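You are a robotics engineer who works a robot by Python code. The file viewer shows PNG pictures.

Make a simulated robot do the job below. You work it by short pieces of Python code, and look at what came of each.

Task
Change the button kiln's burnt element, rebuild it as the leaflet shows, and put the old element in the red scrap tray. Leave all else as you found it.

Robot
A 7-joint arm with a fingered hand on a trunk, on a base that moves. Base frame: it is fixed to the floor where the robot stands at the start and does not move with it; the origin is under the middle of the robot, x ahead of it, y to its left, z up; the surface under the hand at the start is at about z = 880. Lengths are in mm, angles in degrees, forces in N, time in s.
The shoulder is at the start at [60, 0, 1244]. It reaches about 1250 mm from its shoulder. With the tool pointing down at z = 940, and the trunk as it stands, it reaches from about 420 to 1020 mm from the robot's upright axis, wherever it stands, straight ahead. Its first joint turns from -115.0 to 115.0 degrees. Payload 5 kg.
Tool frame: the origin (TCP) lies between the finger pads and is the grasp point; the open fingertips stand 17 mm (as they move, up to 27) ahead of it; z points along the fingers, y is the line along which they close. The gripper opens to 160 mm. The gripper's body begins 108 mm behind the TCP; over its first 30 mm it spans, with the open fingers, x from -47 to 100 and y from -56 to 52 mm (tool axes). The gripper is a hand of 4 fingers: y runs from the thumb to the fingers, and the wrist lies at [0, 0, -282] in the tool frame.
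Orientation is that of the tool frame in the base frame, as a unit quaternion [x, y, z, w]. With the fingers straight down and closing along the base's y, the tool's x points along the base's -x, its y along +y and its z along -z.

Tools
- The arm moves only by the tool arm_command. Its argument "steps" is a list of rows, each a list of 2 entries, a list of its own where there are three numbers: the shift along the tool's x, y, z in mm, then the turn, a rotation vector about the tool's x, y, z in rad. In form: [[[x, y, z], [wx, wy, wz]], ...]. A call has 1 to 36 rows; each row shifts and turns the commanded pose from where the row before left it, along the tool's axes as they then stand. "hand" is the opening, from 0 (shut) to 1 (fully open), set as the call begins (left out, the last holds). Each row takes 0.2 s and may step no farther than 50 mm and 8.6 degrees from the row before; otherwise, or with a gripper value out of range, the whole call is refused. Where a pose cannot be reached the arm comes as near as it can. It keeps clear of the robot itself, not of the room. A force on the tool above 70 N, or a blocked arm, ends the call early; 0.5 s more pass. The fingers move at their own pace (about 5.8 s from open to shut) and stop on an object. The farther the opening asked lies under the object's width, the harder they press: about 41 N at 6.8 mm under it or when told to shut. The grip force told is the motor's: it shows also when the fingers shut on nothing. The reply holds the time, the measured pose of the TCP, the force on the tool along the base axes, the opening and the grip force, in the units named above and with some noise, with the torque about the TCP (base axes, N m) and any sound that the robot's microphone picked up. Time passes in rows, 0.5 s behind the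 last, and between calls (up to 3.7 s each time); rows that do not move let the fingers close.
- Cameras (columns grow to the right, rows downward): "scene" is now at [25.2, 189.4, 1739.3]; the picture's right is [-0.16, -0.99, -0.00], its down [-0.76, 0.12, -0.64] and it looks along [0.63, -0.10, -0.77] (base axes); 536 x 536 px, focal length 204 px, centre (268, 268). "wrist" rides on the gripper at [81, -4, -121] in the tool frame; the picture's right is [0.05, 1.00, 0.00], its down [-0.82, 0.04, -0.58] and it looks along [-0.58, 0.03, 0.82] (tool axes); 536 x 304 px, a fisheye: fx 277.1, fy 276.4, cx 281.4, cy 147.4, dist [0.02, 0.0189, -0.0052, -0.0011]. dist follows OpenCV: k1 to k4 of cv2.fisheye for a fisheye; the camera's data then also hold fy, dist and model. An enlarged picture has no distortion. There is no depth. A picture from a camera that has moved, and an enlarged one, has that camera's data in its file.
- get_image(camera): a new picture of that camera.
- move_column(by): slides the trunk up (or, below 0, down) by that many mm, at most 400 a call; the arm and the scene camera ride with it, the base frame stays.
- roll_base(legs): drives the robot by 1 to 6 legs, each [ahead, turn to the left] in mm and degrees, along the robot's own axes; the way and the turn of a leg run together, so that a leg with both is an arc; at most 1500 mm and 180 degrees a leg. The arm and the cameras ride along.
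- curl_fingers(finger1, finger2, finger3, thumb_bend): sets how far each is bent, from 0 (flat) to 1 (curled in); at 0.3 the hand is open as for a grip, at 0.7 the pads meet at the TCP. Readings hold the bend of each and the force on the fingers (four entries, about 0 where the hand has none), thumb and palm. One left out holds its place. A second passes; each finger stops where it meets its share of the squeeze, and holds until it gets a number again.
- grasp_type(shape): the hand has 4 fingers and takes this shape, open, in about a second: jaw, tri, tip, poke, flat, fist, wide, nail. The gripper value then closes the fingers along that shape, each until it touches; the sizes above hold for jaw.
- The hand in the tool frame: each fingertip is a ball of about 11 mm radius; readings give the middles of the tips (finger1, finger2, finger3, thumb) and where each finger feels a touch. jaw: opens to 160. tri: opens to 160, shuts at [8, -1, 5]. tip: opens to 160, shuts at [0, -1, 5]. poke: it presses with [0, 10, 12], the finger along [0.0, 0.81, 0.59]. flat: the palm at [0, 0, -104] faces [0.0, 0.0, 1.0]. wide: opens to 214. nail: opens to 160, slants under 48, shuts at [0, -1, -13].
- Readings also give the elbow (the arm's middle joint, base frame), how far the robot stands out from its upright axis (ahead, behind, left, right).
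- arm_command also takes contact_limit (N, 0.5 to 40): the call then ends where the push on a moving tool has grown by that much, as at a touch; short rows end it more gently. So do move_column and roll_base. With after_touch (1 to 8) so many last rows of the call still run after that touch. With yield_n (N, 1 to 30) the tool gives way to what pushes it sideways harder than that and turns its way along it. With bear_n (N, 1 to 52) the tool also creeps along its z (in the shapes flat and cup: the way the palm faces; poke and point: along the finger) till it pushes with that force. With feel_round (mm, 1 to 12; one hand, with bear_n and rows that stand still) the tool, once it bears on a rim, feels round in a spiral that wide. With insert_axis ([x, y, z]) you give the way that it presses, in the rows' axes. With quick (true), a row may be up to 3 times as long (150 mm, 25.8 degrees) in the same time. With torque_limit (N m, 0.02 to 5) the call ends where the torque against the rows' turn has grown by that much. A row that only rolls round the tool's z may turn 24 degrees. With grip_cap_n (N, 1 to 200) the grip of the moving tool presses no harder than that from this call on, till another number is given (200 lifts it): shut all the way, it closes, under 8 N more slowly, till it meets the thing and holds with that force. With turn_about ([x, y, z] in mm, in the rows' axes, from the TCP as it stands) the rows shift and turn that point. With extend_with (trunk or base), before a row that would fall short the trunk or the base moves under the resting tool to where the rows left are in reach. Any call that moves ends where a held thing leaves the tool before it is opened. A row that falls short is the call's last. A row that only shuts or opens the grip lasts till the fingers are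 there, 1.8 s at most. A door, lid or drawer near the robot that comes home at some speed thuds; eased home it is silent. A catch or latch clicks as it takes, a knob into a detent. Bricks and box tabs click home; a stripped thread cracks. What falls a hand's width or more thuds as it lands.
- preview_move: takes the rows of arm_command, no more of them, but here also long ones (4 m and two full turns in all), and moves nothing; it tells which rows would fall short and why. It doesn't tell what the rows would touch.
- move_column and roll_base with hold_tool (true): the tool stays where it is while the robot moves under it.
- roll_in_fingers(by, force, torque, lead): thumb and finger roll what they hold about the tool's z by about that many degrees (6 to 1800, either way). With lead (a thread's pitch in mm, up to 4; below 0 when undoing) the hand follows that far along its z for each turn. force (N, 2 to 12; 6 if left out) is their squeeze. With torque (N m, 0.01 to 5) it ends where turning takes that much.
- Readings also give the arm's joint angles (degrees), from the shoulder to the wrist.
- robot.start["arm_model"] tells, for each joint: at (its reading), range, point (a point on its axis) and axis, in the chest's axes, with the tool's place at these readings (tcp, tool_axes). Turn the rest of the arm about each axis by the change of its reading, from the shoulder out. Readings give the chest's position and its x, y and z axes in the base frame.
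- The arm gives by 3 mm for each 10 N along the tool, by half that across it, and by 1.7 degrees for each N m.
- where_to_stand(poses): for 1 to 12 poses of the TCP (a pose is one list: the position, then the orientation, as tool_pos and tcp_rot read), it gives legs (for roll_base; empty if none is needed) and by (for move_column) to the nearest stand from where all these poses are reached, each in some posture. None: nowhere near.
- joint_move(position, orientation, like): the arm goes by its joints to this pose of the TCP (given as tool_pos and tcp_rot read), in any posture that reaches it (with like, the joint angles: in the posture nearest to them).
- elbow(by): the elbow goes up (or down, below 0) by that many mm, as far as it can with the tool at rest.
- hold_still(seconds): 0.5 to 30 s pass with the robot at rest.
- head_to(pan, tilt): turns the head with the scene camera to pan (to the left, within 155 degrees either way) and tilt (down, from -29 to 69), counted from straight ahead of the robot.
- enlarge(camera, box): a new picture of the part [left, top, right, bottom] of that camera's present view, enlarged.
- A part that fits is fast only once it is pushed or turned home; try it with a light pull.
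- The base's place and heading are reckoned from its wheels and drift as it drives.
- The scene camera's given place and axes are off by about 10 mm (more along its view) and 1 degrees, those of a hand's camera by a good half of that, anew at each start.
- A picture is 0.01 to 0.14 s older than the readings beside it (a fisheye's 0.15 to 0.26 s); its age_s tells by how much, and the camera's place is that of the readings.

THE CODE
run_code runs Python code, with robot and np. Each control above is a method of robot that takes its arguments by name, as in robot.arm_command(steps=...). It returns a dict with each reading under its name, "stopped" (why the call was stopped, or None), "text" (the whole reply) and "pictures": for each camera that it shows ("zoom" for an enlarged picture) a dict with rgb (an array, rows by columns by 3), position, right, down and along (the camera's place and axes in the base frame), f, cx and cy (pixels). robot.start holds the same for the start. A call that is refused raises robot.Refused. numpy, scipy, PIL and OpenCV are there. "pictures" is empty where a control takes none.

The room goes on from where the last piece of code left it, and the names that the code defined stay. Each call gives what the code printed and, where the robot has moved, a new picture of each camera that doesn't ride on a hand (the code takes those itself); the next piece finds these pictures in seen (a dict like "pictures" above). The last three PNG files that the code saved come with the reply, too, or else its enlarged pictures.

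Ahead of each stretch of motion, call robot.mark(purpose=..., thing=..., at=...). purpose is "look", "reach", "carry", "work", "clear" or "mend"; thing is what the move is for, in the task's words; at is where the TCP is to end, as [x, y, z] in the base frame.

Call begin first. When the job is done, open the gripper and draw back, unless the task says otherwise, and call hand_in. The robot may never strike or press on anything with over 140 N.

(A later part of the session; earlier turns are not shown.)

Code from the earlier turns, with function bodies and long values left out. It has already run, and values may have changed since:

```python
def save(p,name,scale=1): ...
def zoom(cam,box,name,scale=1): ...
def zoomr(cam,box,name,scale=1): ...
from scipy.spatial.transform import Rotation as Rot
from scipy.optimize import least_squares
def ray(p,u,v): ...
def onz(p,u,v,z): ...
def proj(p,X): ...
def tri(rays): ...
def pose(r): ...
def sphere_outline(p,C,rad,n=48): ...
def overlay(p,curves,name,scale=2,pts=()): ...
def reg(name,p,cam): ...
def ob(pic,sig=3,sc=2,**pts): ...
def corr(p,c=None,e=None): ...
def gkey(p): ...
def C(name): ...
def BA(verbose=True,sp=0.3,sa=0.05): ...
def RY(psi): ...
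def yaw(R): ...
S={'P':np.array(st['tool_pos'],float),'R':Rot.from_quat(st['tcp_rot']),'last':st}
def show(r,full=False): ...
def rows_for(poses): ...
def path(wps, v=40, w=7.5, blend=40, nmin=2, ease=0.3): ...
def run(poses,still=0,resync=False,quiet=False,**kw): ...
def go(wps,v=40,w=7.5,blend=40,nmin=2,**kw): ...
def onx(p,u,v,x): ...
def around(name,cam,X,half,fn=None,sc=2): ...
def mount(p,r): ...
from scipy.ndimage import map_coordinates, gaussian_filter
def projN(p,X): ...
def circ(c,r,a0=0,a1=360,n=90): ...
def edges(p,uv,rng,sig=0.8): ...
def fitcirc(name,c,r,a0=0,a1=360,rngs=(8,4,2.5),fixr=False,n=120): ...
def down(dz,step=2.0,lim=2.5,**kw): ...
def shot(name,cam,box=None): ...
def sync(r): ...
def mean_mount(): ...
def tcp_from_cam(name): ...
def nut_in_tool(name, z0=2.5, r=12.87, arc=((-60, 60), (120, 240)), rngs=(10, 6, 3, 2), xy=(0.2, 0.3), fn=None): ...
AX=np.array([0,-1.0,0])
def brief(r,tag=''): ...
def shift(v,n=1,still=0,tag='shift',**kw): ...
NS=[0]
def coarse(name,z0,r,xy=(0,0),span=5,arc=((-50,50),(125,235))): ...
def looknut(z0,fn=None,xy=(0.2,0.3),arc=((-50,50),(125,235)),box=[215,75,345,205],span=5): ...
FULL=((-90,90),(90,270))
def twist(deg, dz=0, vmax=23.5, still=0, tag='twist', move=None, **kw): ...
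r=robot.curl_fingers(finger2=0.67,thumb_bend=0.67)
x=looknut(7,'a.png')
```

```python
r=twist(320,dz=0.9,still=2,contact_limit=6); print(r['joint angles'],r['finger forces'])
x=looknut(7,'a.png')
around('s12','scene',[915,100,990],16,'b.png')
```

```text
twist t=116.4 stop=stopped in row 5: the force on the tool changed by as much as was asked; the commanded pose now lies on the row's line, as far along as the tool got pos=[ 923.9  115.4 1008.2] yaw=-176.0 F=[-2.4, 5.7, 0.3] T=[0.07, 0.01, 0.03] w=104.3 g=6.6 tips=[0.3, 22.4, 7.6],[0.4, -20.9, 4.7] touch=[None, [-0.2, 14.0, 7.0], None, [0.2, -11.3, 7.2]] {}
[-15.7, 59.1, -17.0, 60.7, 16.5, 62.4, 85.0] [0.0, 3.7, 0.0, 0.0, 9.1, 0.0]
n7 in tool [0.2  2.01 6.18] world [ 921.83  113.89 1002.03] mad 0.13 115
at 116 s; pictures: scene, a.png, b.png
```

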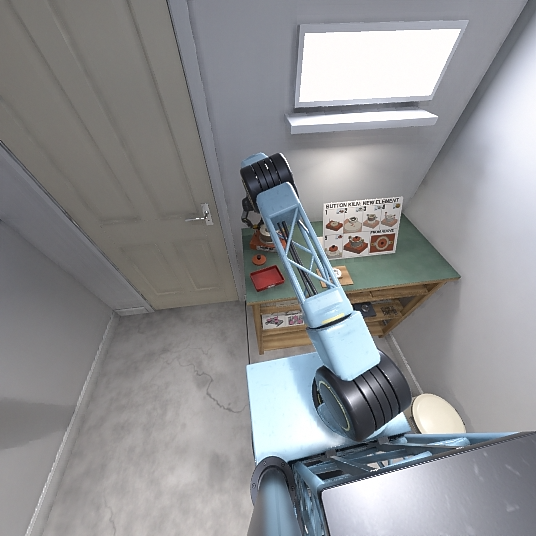

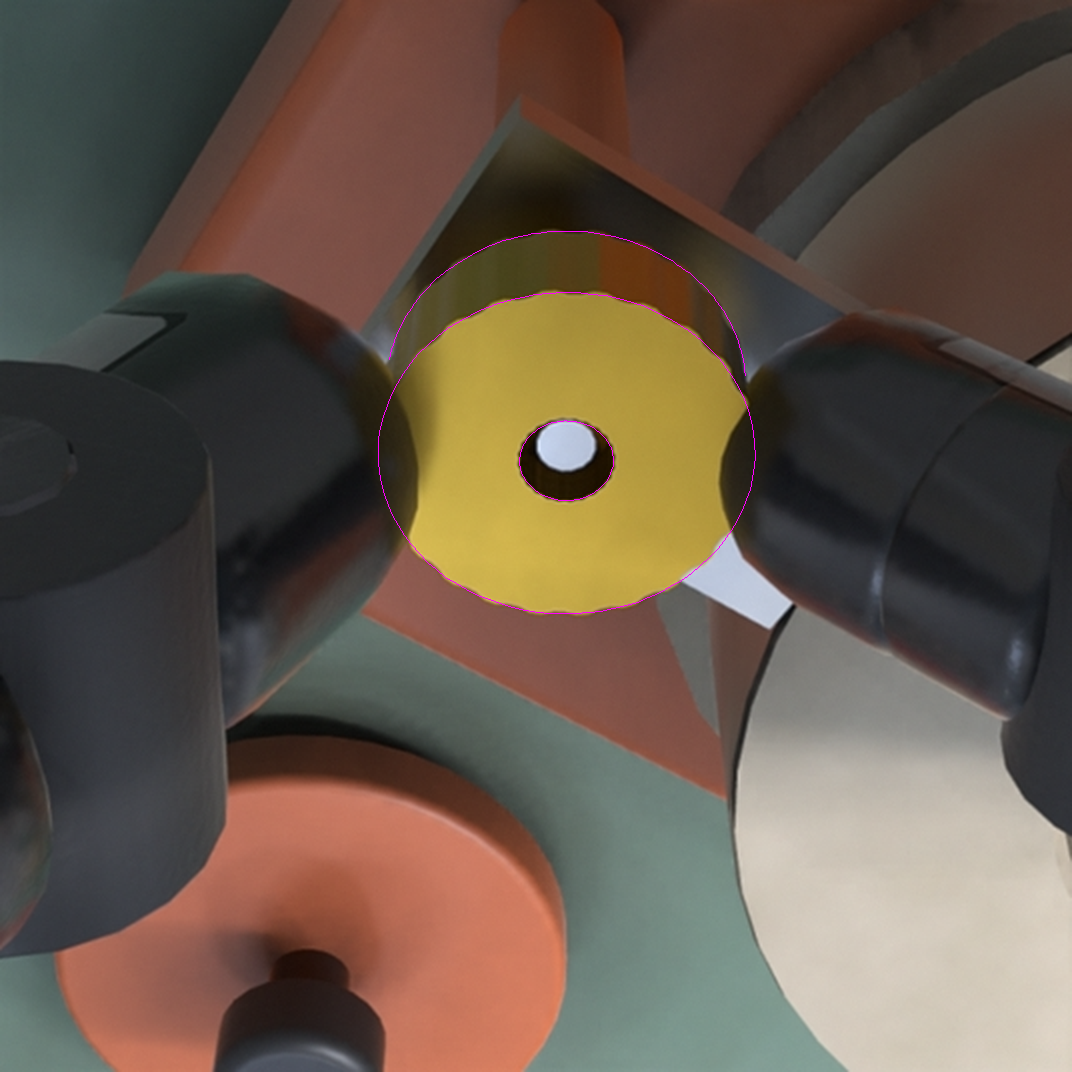

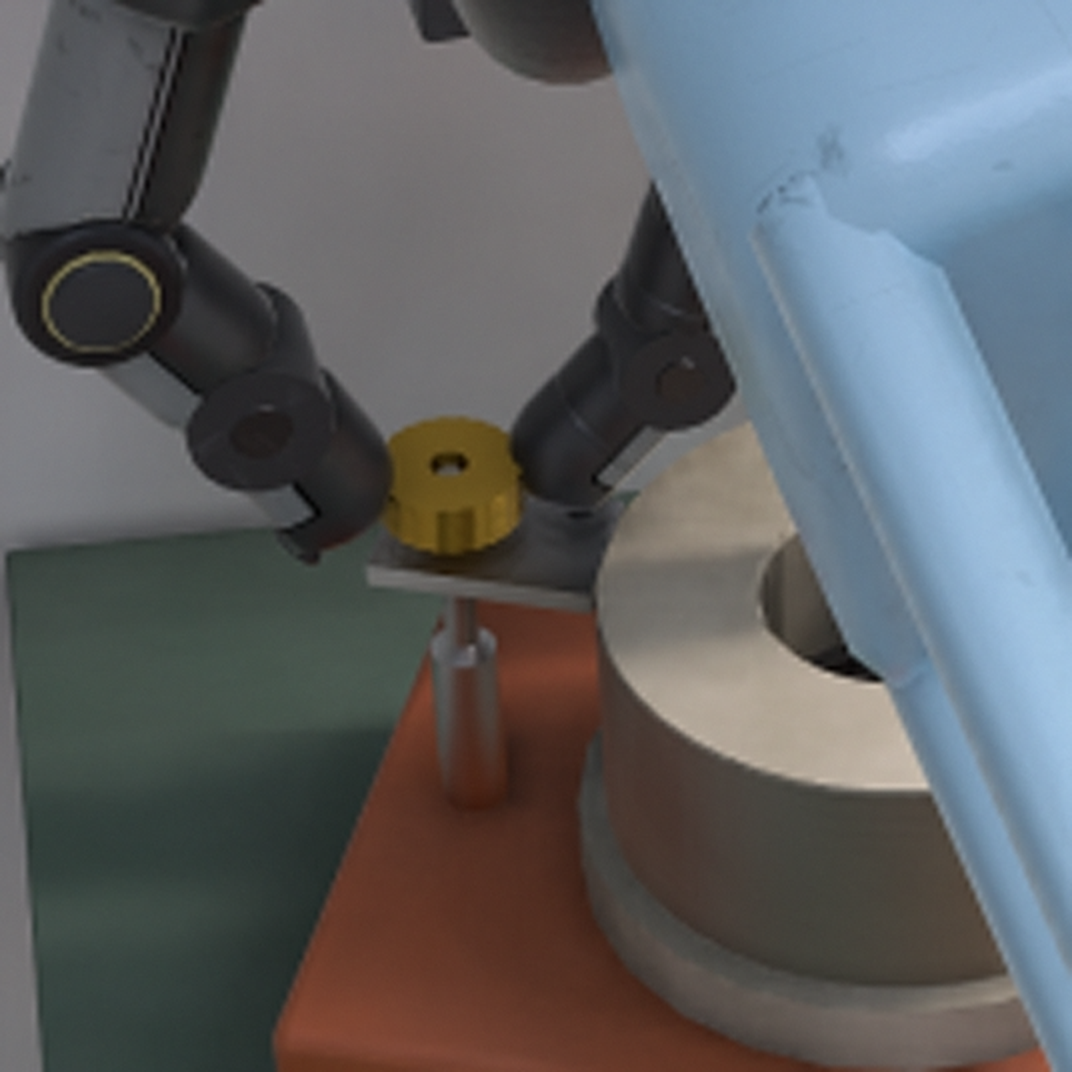

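```python
r=robot.curl_fingers(finger2=0.657,thumb_bend=0.653); S['last']=r; brief(r,'pinch'); print(r['finger forces'],r['bend'])
x=looknut(6.5)
print(S['turned'],yaw(S['R']))
if np.hypot(*r['mean force'][:2])<4:
    r=twist(270,dz=0.75,still=2,contact_limit=7,grip_cap_n=18); print(r['joint angles'],r['finger forces'])
    x=looknut(6.5,'a.png')
```

```text
pinch t=117.7 stop=None pos=[ 923.1  113.7 1006.6] yaw=-175.9 F=[-1.25, 0.55, 0.2] T=[0.0, -0.03, -0.02] w=105.7 g=3.3 tips=[0.3, 21.7, 7.2],[0.1, -22.2, 4.3] touch=[None, [0.1, 13.2, 7.5], None, [0.1, -12.0, 6.6]] {}
[0.0, 3.1, 0.0, 0.0, 3.6, 0.0] [0.27, 0.64, 0.27, 0.66]
n8 in tool [-0.62  0.48  5.79] world [ 921.88  114.88 1001.99] mad 0.13 115
51.013081879477966 -175.98691812052203
twist t=120.9 stop=stopped in row 11: the held thing left the tool; the commanded pose is now the measured one pos=[ 921.4  117.  1008.5] yaw=58.2 F=[-1.7, -0.1, -0.2] T=[-0.04, -0.01, 0.0] w=110.6 g=0.7 tips=[-0.4, 18.6, 4.7],[-0.7, -26.5, 2.9] touch=[None, [0.1, 8.6, 7.4], None, [-0.4, -15.8, 6.8]] {}
[6.5, 61.2, 30.3, 60.8, -29.3, 64.9, -125.6] [0.0, 1.5, 0.0, 0.1, 0.4, 0.1]
n9 in tool [ 1.05 -0.47  7.33] world [ 922.55  116.51 1002.36] mad 0.13 117
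at 121 s; pictures: scene, a.png
```

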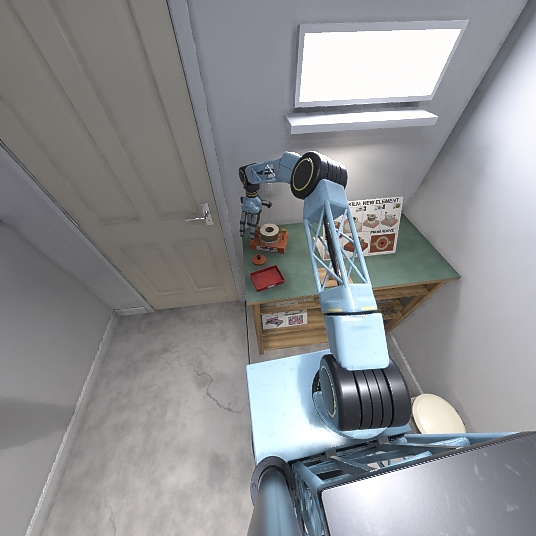

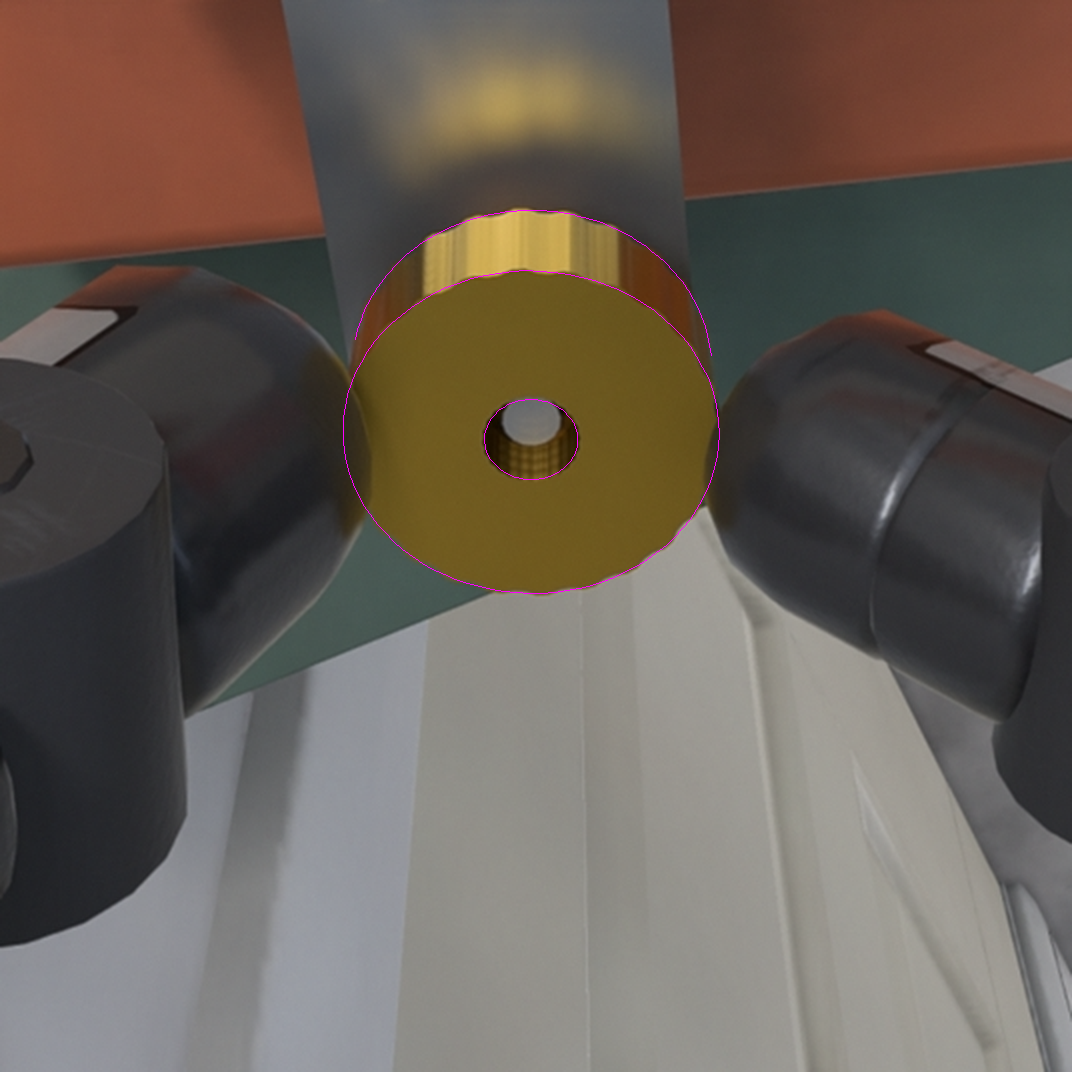

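```python
Pc,Rc=tcp_from_cam('n9'); S['P']=(Pc+pose(S['last'])[0])/2; S['R']=RY(yaw(Rc))
print(np.degrees(Rc.apply([0,0,1])))
def release(): 
    r=robot.curl_fingers(finger2=0.61,thumb_bend=0.61); S['last']=r; return r
def pinch(f=0.668,t=0.662):
    r=robot.curl_fingers(finger2=f,thumb_bend=t); S['last']=r; brief(r,'pinch'); print('   ',r['finger forces'],r['bend']); return r
release(); x=looknut(7.2,arc=FULL)
r=twist(-(58+255),dz=-(x[2]-5.4),move=[0.7*x[0],0.7*x[1],0],still=1,contact_limit=5,tag='back'); print(r['joint angles'])
x=looknut(5.4,'a.png',arc=FULL)
if not r['stopped'] and np.hypot(*x[:2])<1.6:
    pinch(); x=looknut(5.4)
    r=twist(355,dz=0.3,still=2,contact_limit=8); print(r['joint angles'],r['finger forces'])
    x=looknut(4.8,'b.png')
```

```text
[ -0.1   -0.12 -57.3 ]
n10 in tool [ 1.95 -2.52  6.38] world [ 923.86  114.3  1003.09] mad 0.12 111
back t=126.2 stop=None pos=[ 922.2  113.6 1008. ] yaw=105.1 F=[0.4, 0.1, -1.0] T=[0.02, 0.03, 0.03] w=114.5 g=0.1 tips=[-0.2, 29.0, 5.9],[0.2, -30.4, 4.0] touch=None {}
[-22.6, 61.8, -32.5, 60.8, 31.6, 65.5, 156.3]
n11 in tool [ 0.79 -0.08  5.91] world [ 923.35  113.97 1001.39] mad 0.13 117
pinch t=127.4 stop=None pos=[ 924.5  114.  1008.6] yaw=105.4 F=[2.27, 0.67, 0.71] T=[0.0, -0.04, 0.05] w=104.1 g=9.5 tips=[0.3, 23.5, 8.0],[0.1, -21.2, 4.7] touch=[None, [0.0, 13.7, 8.0], None, [2.2, -10.8, 6.6]] {}
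    [0.0, 6.8, 0.0, 0.1, 12.8, 0.0] [0.27, 0.64, 0.27, 0.67]
n12 in tool [0.78 1.11 7.02] world [ 922.25  114.29 1001.68] mad 0.13 117
twist t=131.8 stop=None pos=[ 923.6  114.4 1009.1] yaw=100.1 F=[4.78, -0.71, 2.67] T=[-0.01, -0.01, -0.02] w=104.6 g=8.8 tips=[0.5, 21.9, 6.9],[-0.5, -21.3, 4.5] touch=[None, [0.0, 13.8, 6.9], None, [0.5, -11.3, 5.9]] {}
[9.7, 63.1, 37.4, 60.8, -36.6, 66.5, -164.4] [0.1, 6.1, 0.0, 0.0, 10.8, 0.0]
n13 in tool [-0.06  1.52  4.55] world [ 922.15  112.68 1003.7 ] mad 0.12 113
at 132 s; pictures: scene, a.png, b.png
```

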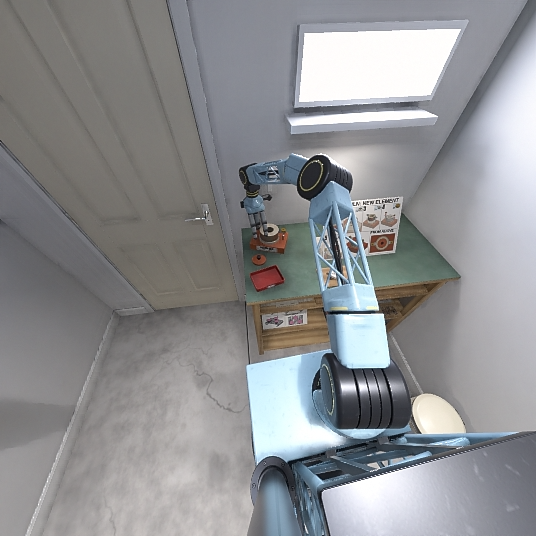

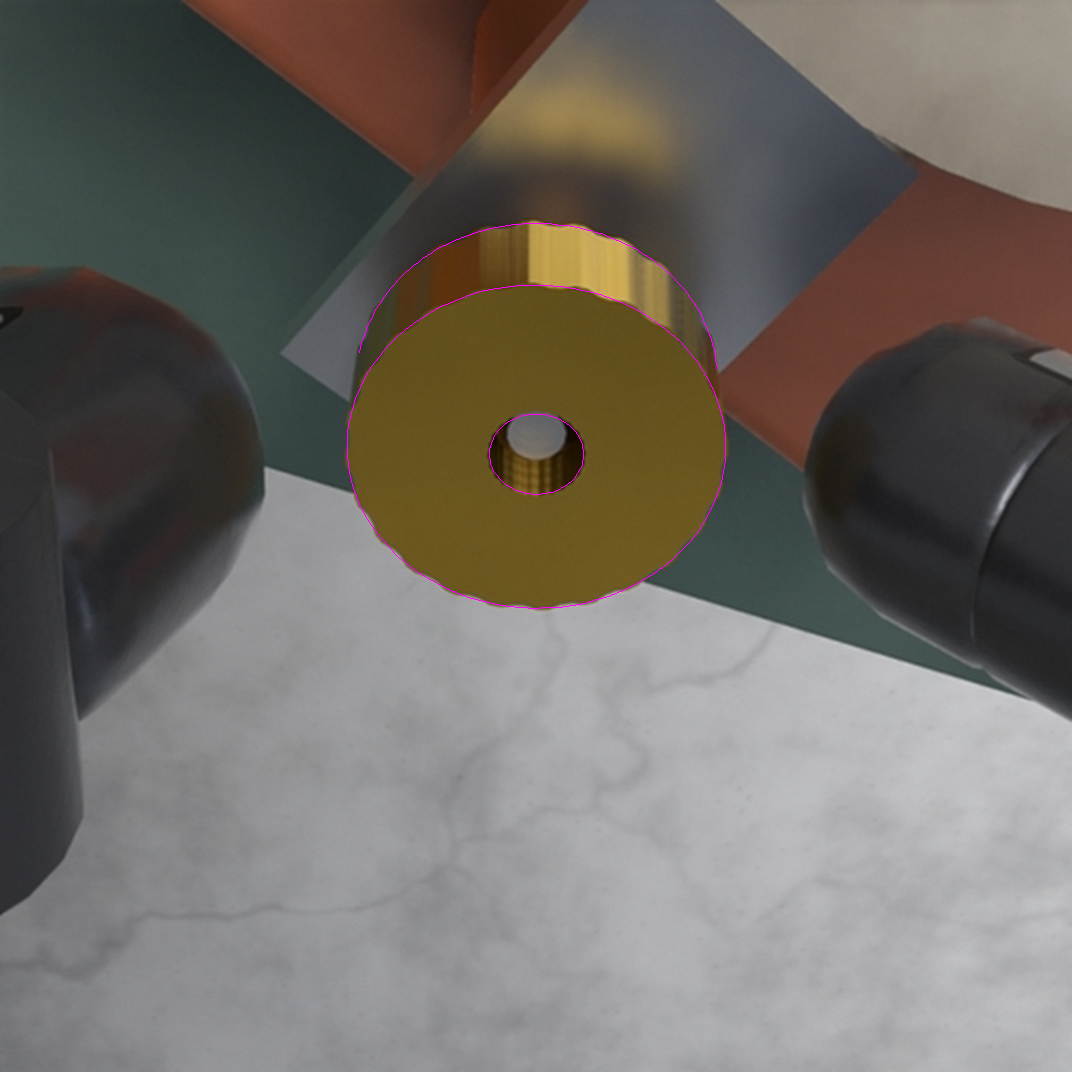

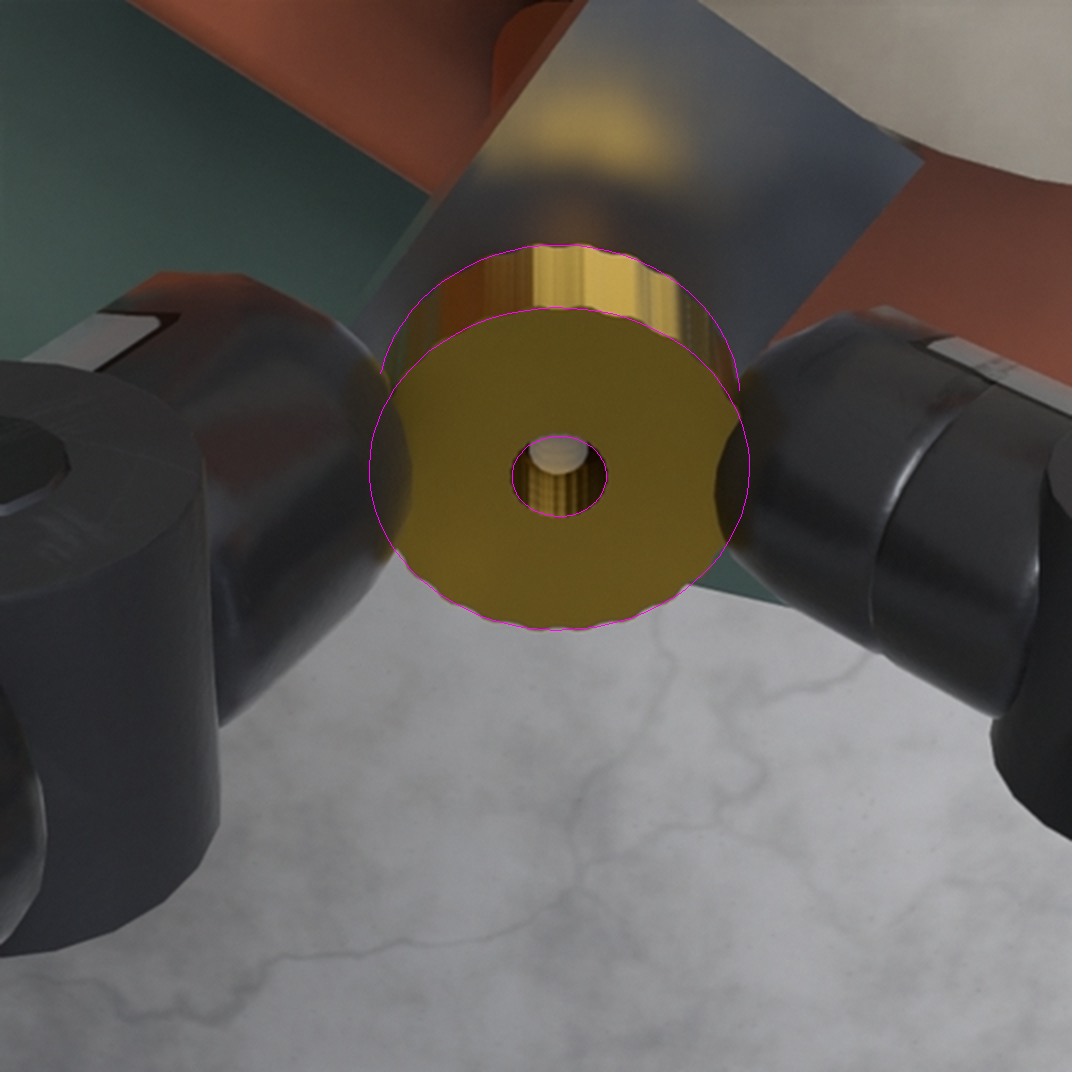

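```python
def undo_cycle(z0,zt=3.4,span=355,dz=2.2,f=0.672,t=0.654):
    release(); x=looknut(z0,arc=FULL)
    r=twist(-span,dz=-(x[2]-zt),move=[0.6*x[0],0.6*x[1],0],still=1,contact_limit=5,tag='back')
    x=looknut(zt,'a.png',arc=FULL)
    if r['stopped'] or np.hypot(*x[:2])>1.9: print('HALT'); return None
    pinch(f,t); x=looknut(zt)
    r=twist(span,dz=dz,still=3,contact_limit=9); print(r['joint angles'],r['finger forces'])
    x=looknut(zt,'b.png')
    return r,x
undo_cycle(4.5,zt=3.8)
```

```text
n14 in tool [ 0.52 -0.35  4.32] world [ 921.89  113.31 1003.99] mad 0.11 108
back t=137.3 stop=None pos=[ 922.6  114.3 1006.8] yaw=105.3 F=[-0.2, -0.1, 0.3] T=[0.02, 0.0, 0.01] w=114.0 g=0.1 tips=[0.3, 28.2, 7.0],[0.4, -30.9, 3.9] touch=None {}
n15 in tool [0.33 0.55 3.73] world [ 923.27  114.46 1002.85] mad 0.11 110
pinch t=138.6 stop=None pos=[ 923.6  112.8 1007.3] yaw=105.4 F=[-0.51, 0.05, 0.05] T=[0.03, 0.03, -0.04] w=106.4 g=6.5 tips=[0.5, 21.3, 8.2],[-0.1, -23.2, 4.9] touch=[None, [1.4, 12.8, 8.0], None, [-0.6, -12.9, 4.8]] {}
    [0.0, 6.2, 0.1, 0.1, 5.8, 0.0] [0.27, 0.64, 0.27, 0.66]
n16 in tool [0.46 0.   4.2 ] world [ 922.37  113.99 1002.99] mad 0.11 112
twist t=143.9 stop=None pos=[ 923.5  113.3 1008.1] yaw=100.1 F=[0.11, 0.17, -0.09] T=[0.01, 0.02, 0.03] w=106.5 g=7.4 tips=[-0.1, 21.2, 7.1],[0.2, -22.6, 4.2] touch=[None, [1.0, 12.9, 7.8], None, [-0.8, -12.3, 5.6]] {}
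[9.7, 62.9, 37.3, 60.9, -36.1, 66.6, -164.6] [0.0, 6.5, 0.0, 0.0, 8.0, 0.0]
n17 in tool [0.31 0.25 4.19] world [ 922.11  114.28 1004.36] mad 0.12 111
at 144 s; pictures: scene, a.png, b.png
```

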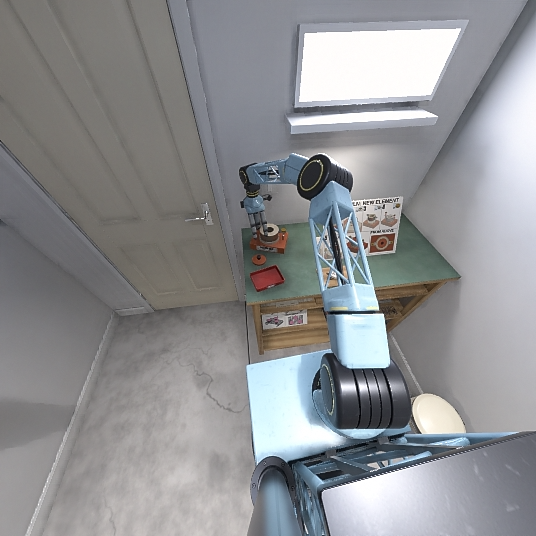

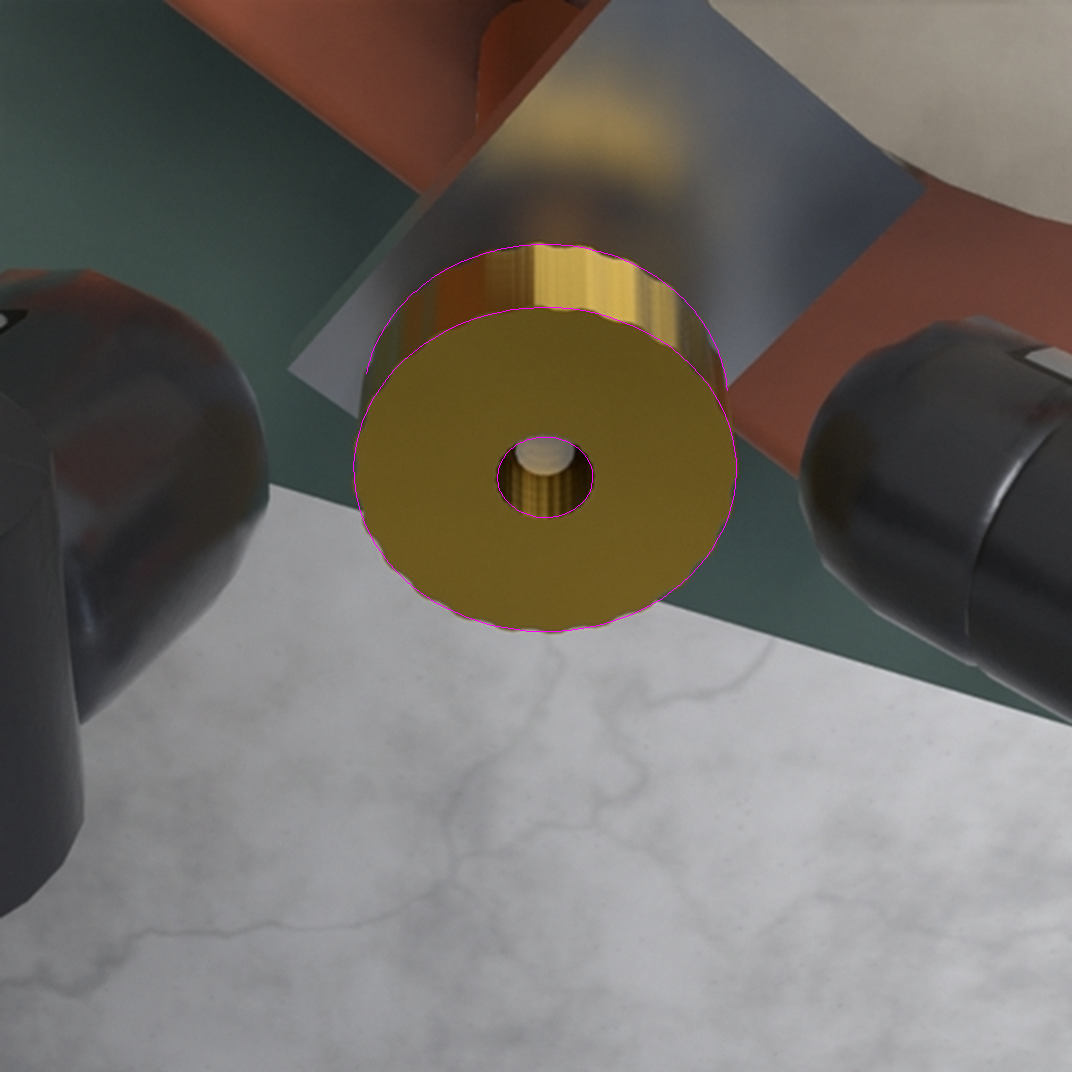

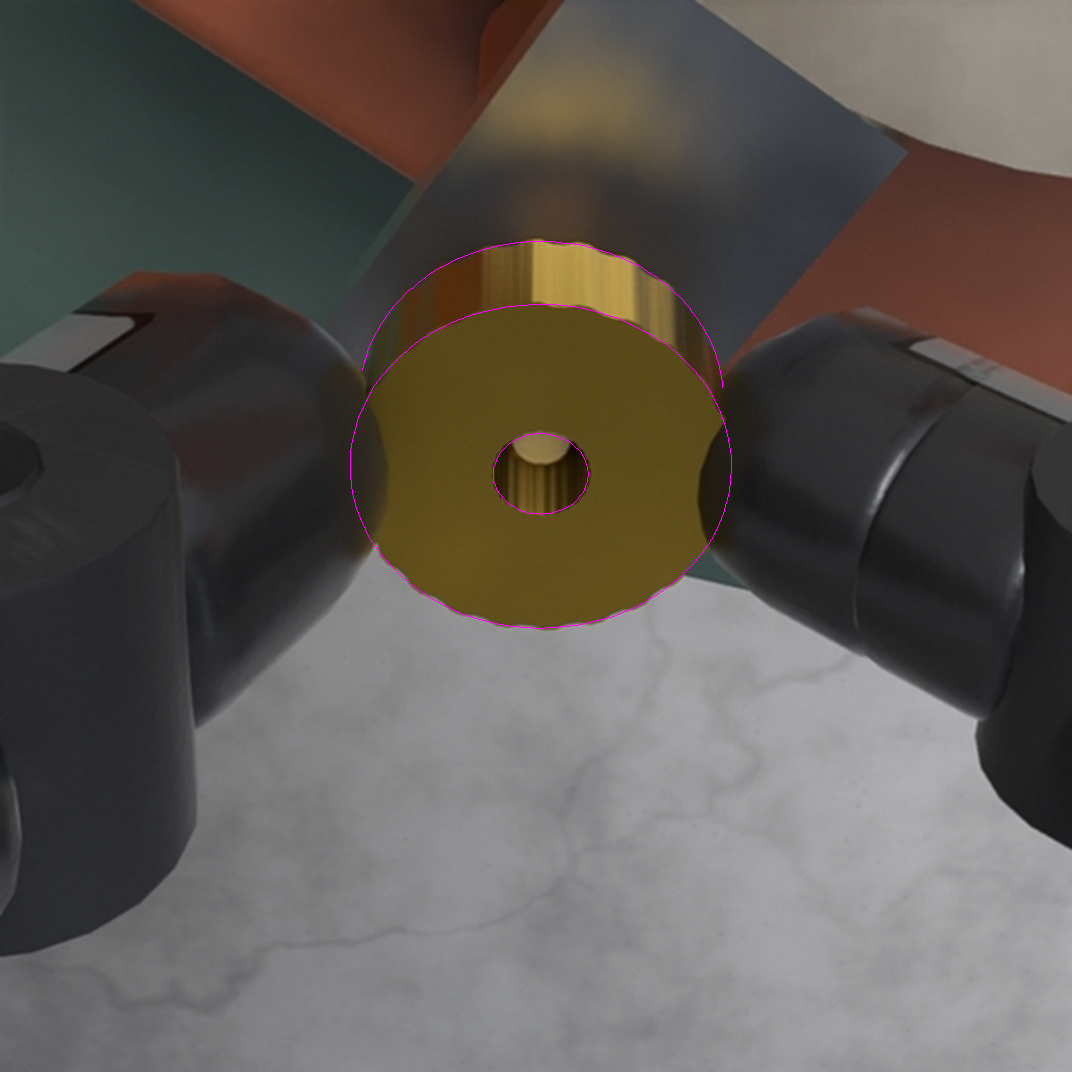

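```python
def pulltest(d=4,lim=2.5):
    z0=S['P'][2]
    r=run([(S['P']+np.array([0,0,d*(i+1)/4]),S['R']) for i in range(4)],still=2,contact_limit=lim,quiet=True); brief(r,'pull'); return r
r=pulltest(); x=looknut(4.5,'a.png')
```

```text
pull t=145.1 stop=stopped in row 3: the force on the tool changed by as much as was asked; the commanded pose now lies on the row's line, as far along as the tool got pos=[ 923.8  112.  1008.4] yaw=100.1 F=[2.5, 0.6, -3.2] T=[0.0, -0.03, 0.0] w=106.5 g=7.0 tips=[-0.1, 21.2, 7.1],[0.2, -22.6, 4.2] touch=[None, [1.1, 12.1, 6.9], None, [-0.4, -12.5, 5.7]] {}
n18 in tool [0.34 0.03 5.2 ] world [ 923.17  114.05 1004.1 ] mad 0.12 111
at 145 s; pictures: scene, a.png
```

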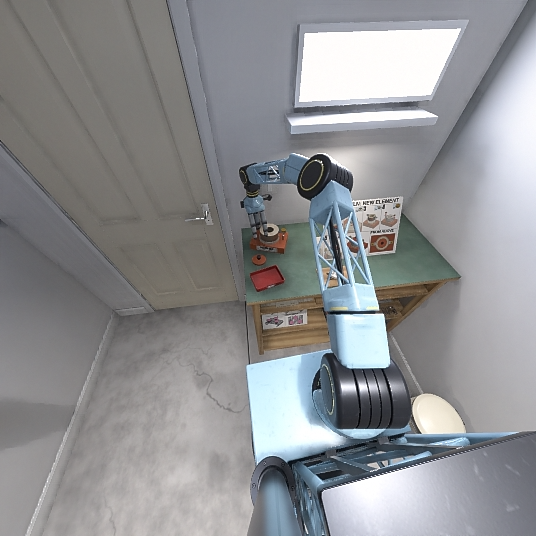

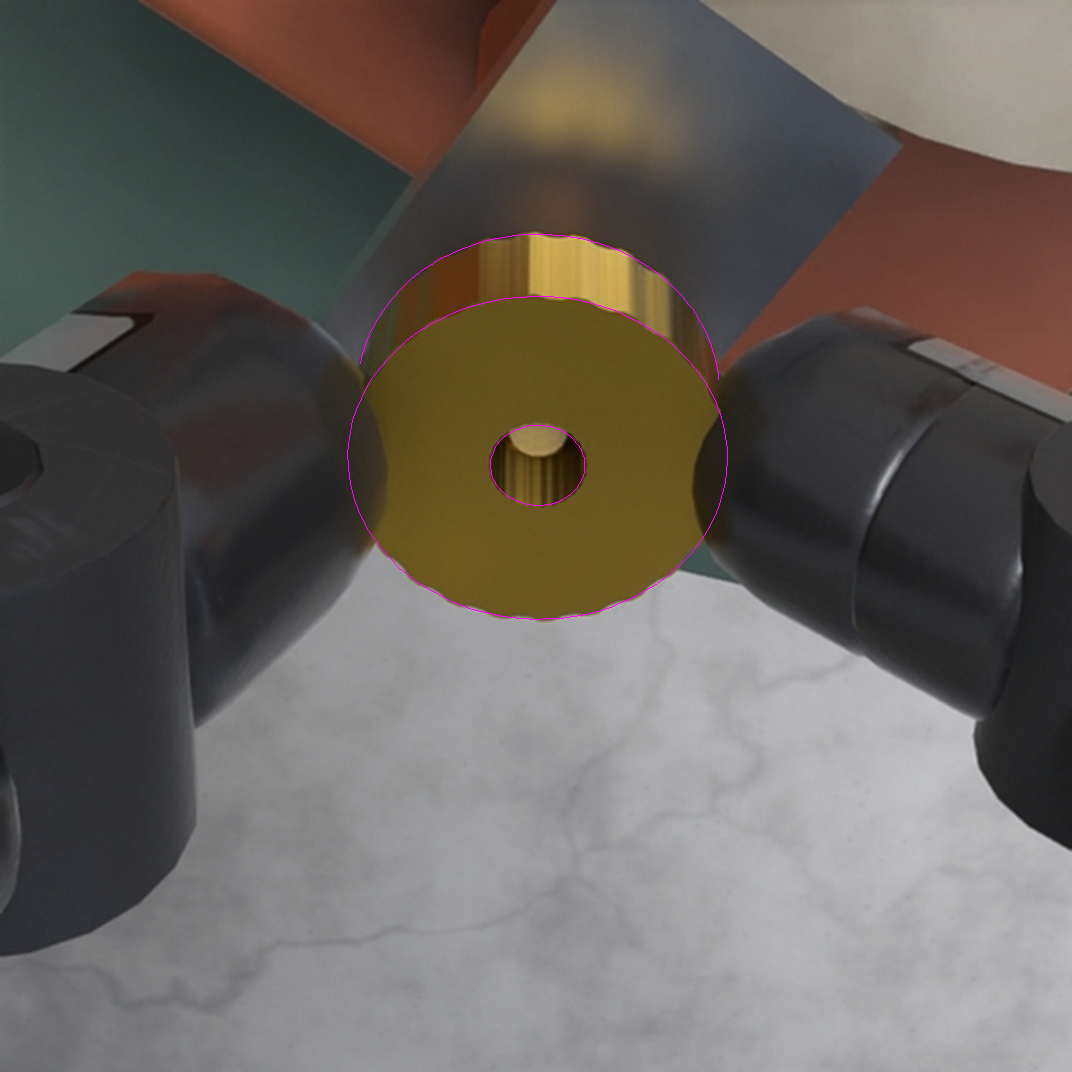

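```python
S['P'][2]=1009.8
out=undo_cycle(5,zt=3.6,dz=3.2)
```

```text
n19 in tool [ 0.7  -0.66  5.64] world [ 922.79  113.94 1005.35] mad 0.13 113
back t=150.9 stop=None pos=[ 924.7  113.6 1007.6] yaw=104.9 F=[0.0, 0.4, 0.4] T=[-0.01, -0.02, -0.03] w=114.0 g=0.2 tips=[0.5, 29.2, 6.4],[0.2, -30.7, 4.7] touch=None {}
n20 in tool [0.22 0.38 4.6 ] world [ 923.86  111.96 1005.22] mad 0.13 120
pinch t=152.1 stop=None pos=[ 924.4  114.  1007.8] yaw=105.3 F=[0.22, 0.1, 0.41] T=[-0.01, 0.01, -0.04] w=106.6 g=5.8 tips=[-0.2, 21.8, 8.1],[0.3, -23.3, 5.1] touch=[None, [0.6, 13.4, 8.0], None, [-0.4, -13.6, 4.3]] {}
    [0.0, 6.1, 0.0, 0.0, 6.3, 0.0] [0.27, 0.64, 0.27, 0.66]
n21 in tool [0.3  0.32 4.48] world [ 922.94  112.31 1004.75] mad 0.13 111
twist t=156.7 stop=None pos=[ 923.   113.1 1011.9] yaw=100.1 F=[-0.29, 0.07, -0.33] T=[-0.02, -0.02, 0.0] w=106.1 g=5.9 tips=[-0.2, 21.8, 8.1],[0.2, -22.6, 3.7] touch=[None, [0.7, 12.7, 7.3], None, [-0.7, -11.7, 3.9]] {}
[9.7, 62.9, 37.3, 60.6, -35.7, 66.9, -165.0] [0.1, 6.1, 0.0, 0.1, 5.9, 0.0]
n22 in tool [ 1.05 -0.05  2.57] world [ 923.4   112.97 1008.4 ] mad 0.09 65
at 157 s; pictures: scene, a.png, b.png
```

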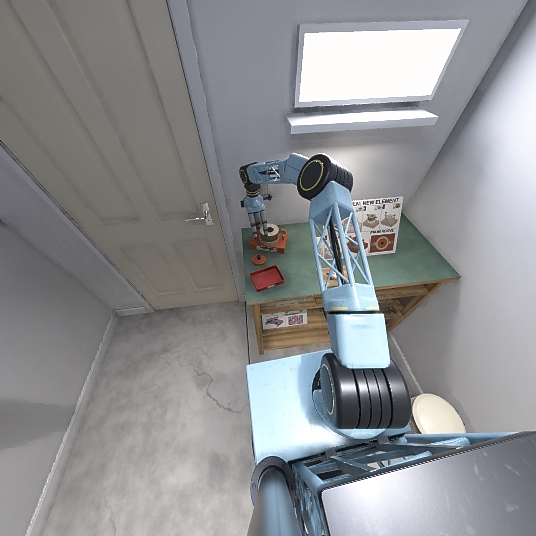

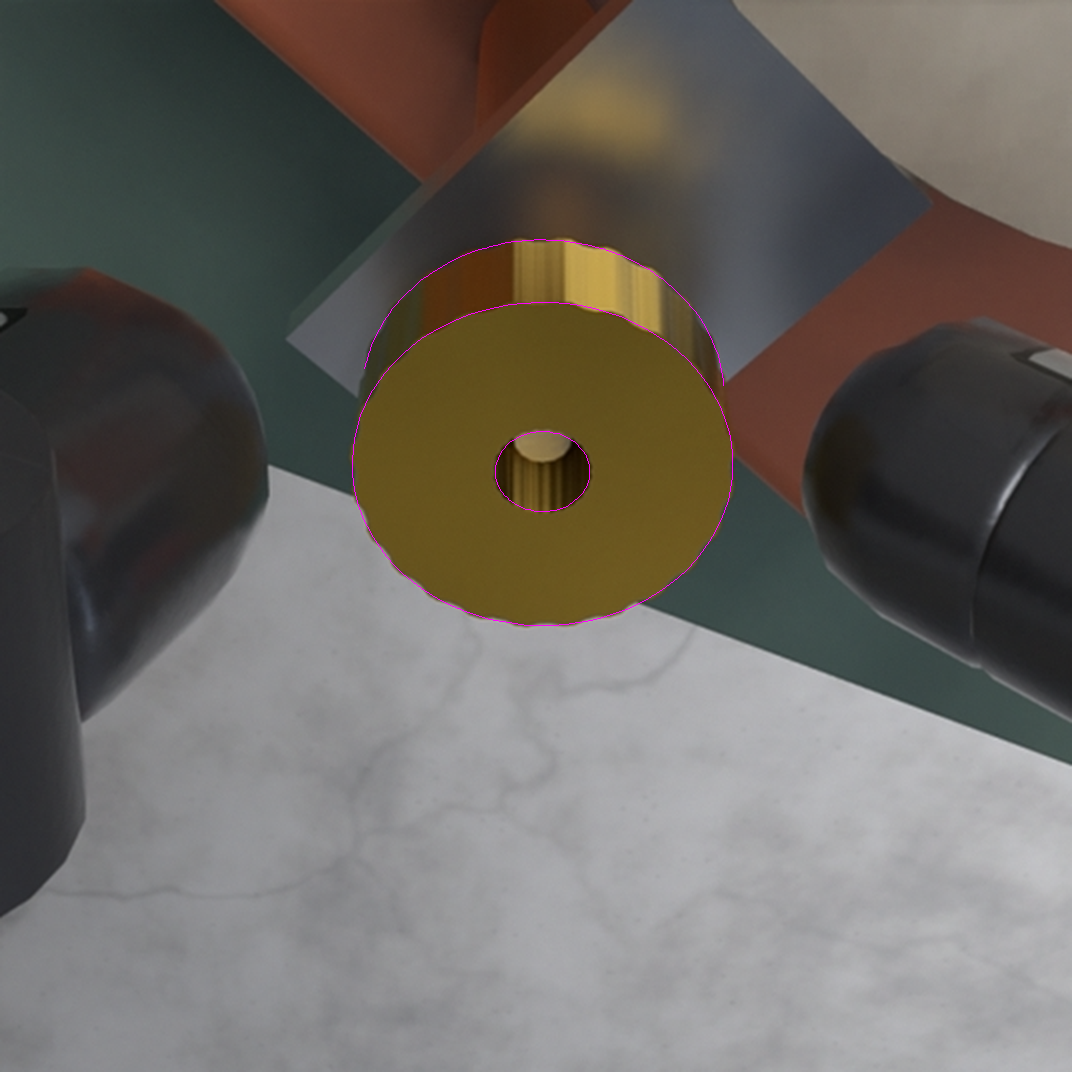

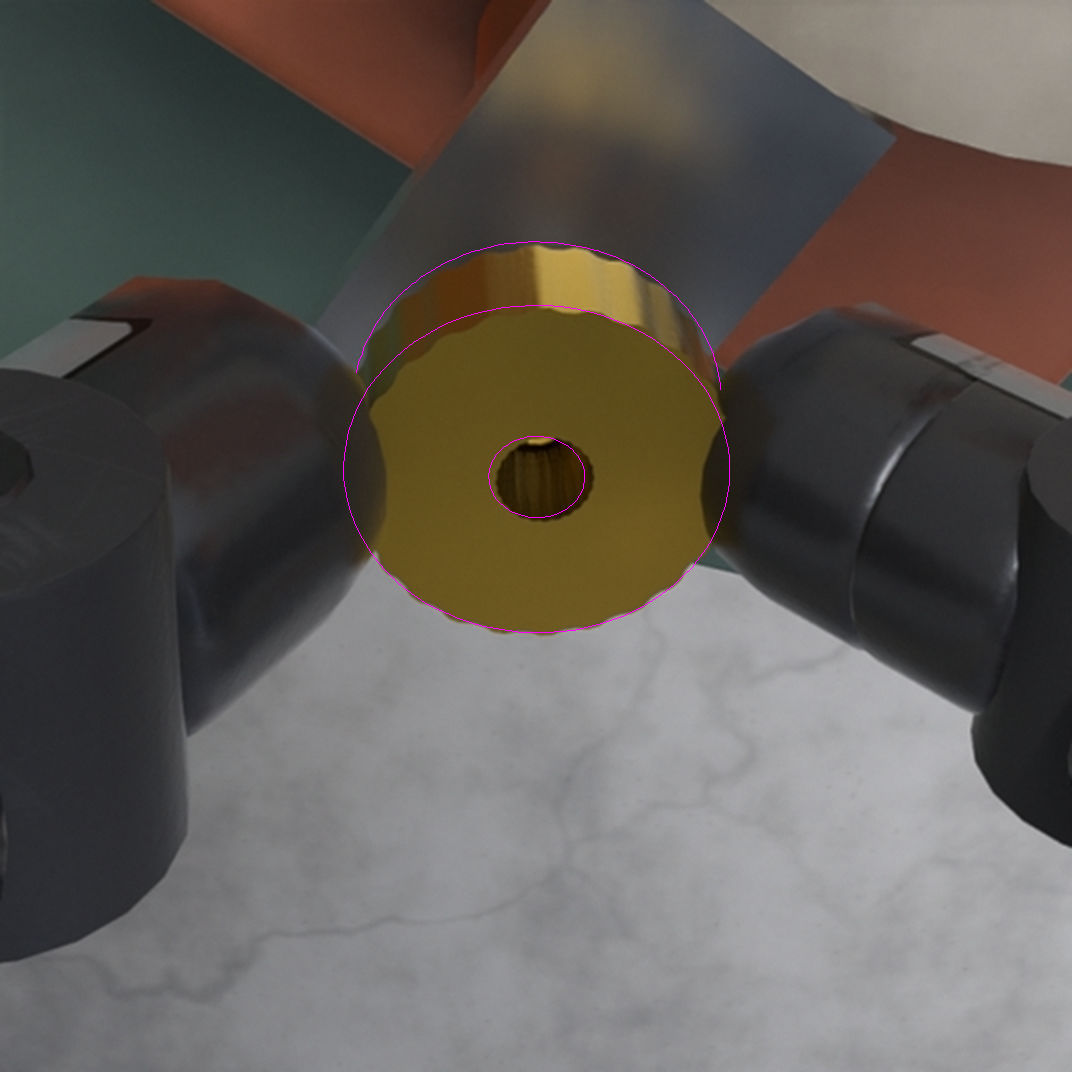

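```python
def nutpose(name,x0,fn=None,tilt0=(0,0),r=12.87,h=9.0,hole=3.27,arcs=((-55,55),(120,240)),barc=(-50,50),rngs=(10,6,3,2)):
    # 5-DOF fit of top rim, bore and lower rim in the tool frame
    P,R=tcp_from_cam(name); p=C(name); x=np.r_[x0,tilt0].astype(float)
    parts=[(0,r,a,b) for a,b in arcs]+([(0,hole,0,360)] if hole else [])+([(h,r,)+tuple(barc)] if h else [])
    def T(x): return Rot.from_rotvec(np.radians([x[3],x[4],0]))
    def W(x,part,n=50): return P+R.apply(x[:3]+T(x).apply(circ([0,0,part[0]],part[1],part[2],part[3],n)))
    o=R.inv().apply(p['position']-P)
    for rng in rngs:
        data=[]
        for part in parts:
            E=edges(p,projN(p,W(x,part)),rng)
            if len(E): data.append((part,R.inv().apply([ray(p,u,v)[1] for u,v in E])))
        def f(x):
            Ti=T(x).inv(); oo=Ti.apply(o-x[:3]); out=[]
            for part,D in data:
                d=Ti.apply(D); out+=list(np.linalg.norm((oo+d*((part[0]-oo[2])/d[:,2:]))[:,:2],axis=1)-part[1])
            return np.array(out)
        s=least_squares(f,x,loss='cauchy',f_scale=0.2); x=s.x
    print(name,'pos',x[:3],'tilt about x,y',x[3:],'world',P+R.apply(x[:3]),'mad %.2f'%np.median(abs(s.fun)),len(s.fun))
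    if fn: overlay(p,[projN(p,W(x,q)) for q in parts],fn)
    return x
nutpose('n21',[0.3,0.3,4.4]); nutpose('n22',[0.3,0.5,3.5],tilt0=(5,0))
NUTL_POSE=(S['P'].copy(),S['R'])
PARK_A=np.array([765,-125,900.])
robot.mark(purpose='carry',thing="left thumb nut",at=[765,-125,900])
P=S['P'].copy()
r=go([(P+[0,0,14],yaw(S['R']))],v=4,contact_limit=3,quiet=True); brief(r,'lift')
shot('n23','wrist',[215,75,345,205]); nutpose('n23',[0.3,0.5,3.5],'a.png',tilt0=(5,0)); NS[0]=23
```

```text
n21 pos [0.16 0.36 4.71] tilt about x,y [ 0.44 -0.33] world [ 922.87  112.42 1004.52] mad 0.11 188
n22 pos [0.03 0.55 3.91] tilt about x,y [ 5.15 -0.3 ] world [ 922.62  113.86 1007.06] mad 0.10 188
lift t=158.3 stop=None pos=[ 922.4  113.2 1024.2] yaw=100.0 F=[-0.2, -1.0, 0.3] T=[0.01, -0.02, 0.01] w=106.1 g=5.9 tips=[-0.2, 21.8, 8.1],[0.2, -22.6, 3.7] touch=[None, [1.0, 13.6, 7.3], None, [-1.2, -11.9, 4.6]] {}
n23 pos [-0.06  0.6   4.05] tilt about x,y [ 5.49 -0.42] world [ 921.46  111.84 1020.35] mad 0.09 189
at 158 s; pictures: scene, a.png
```

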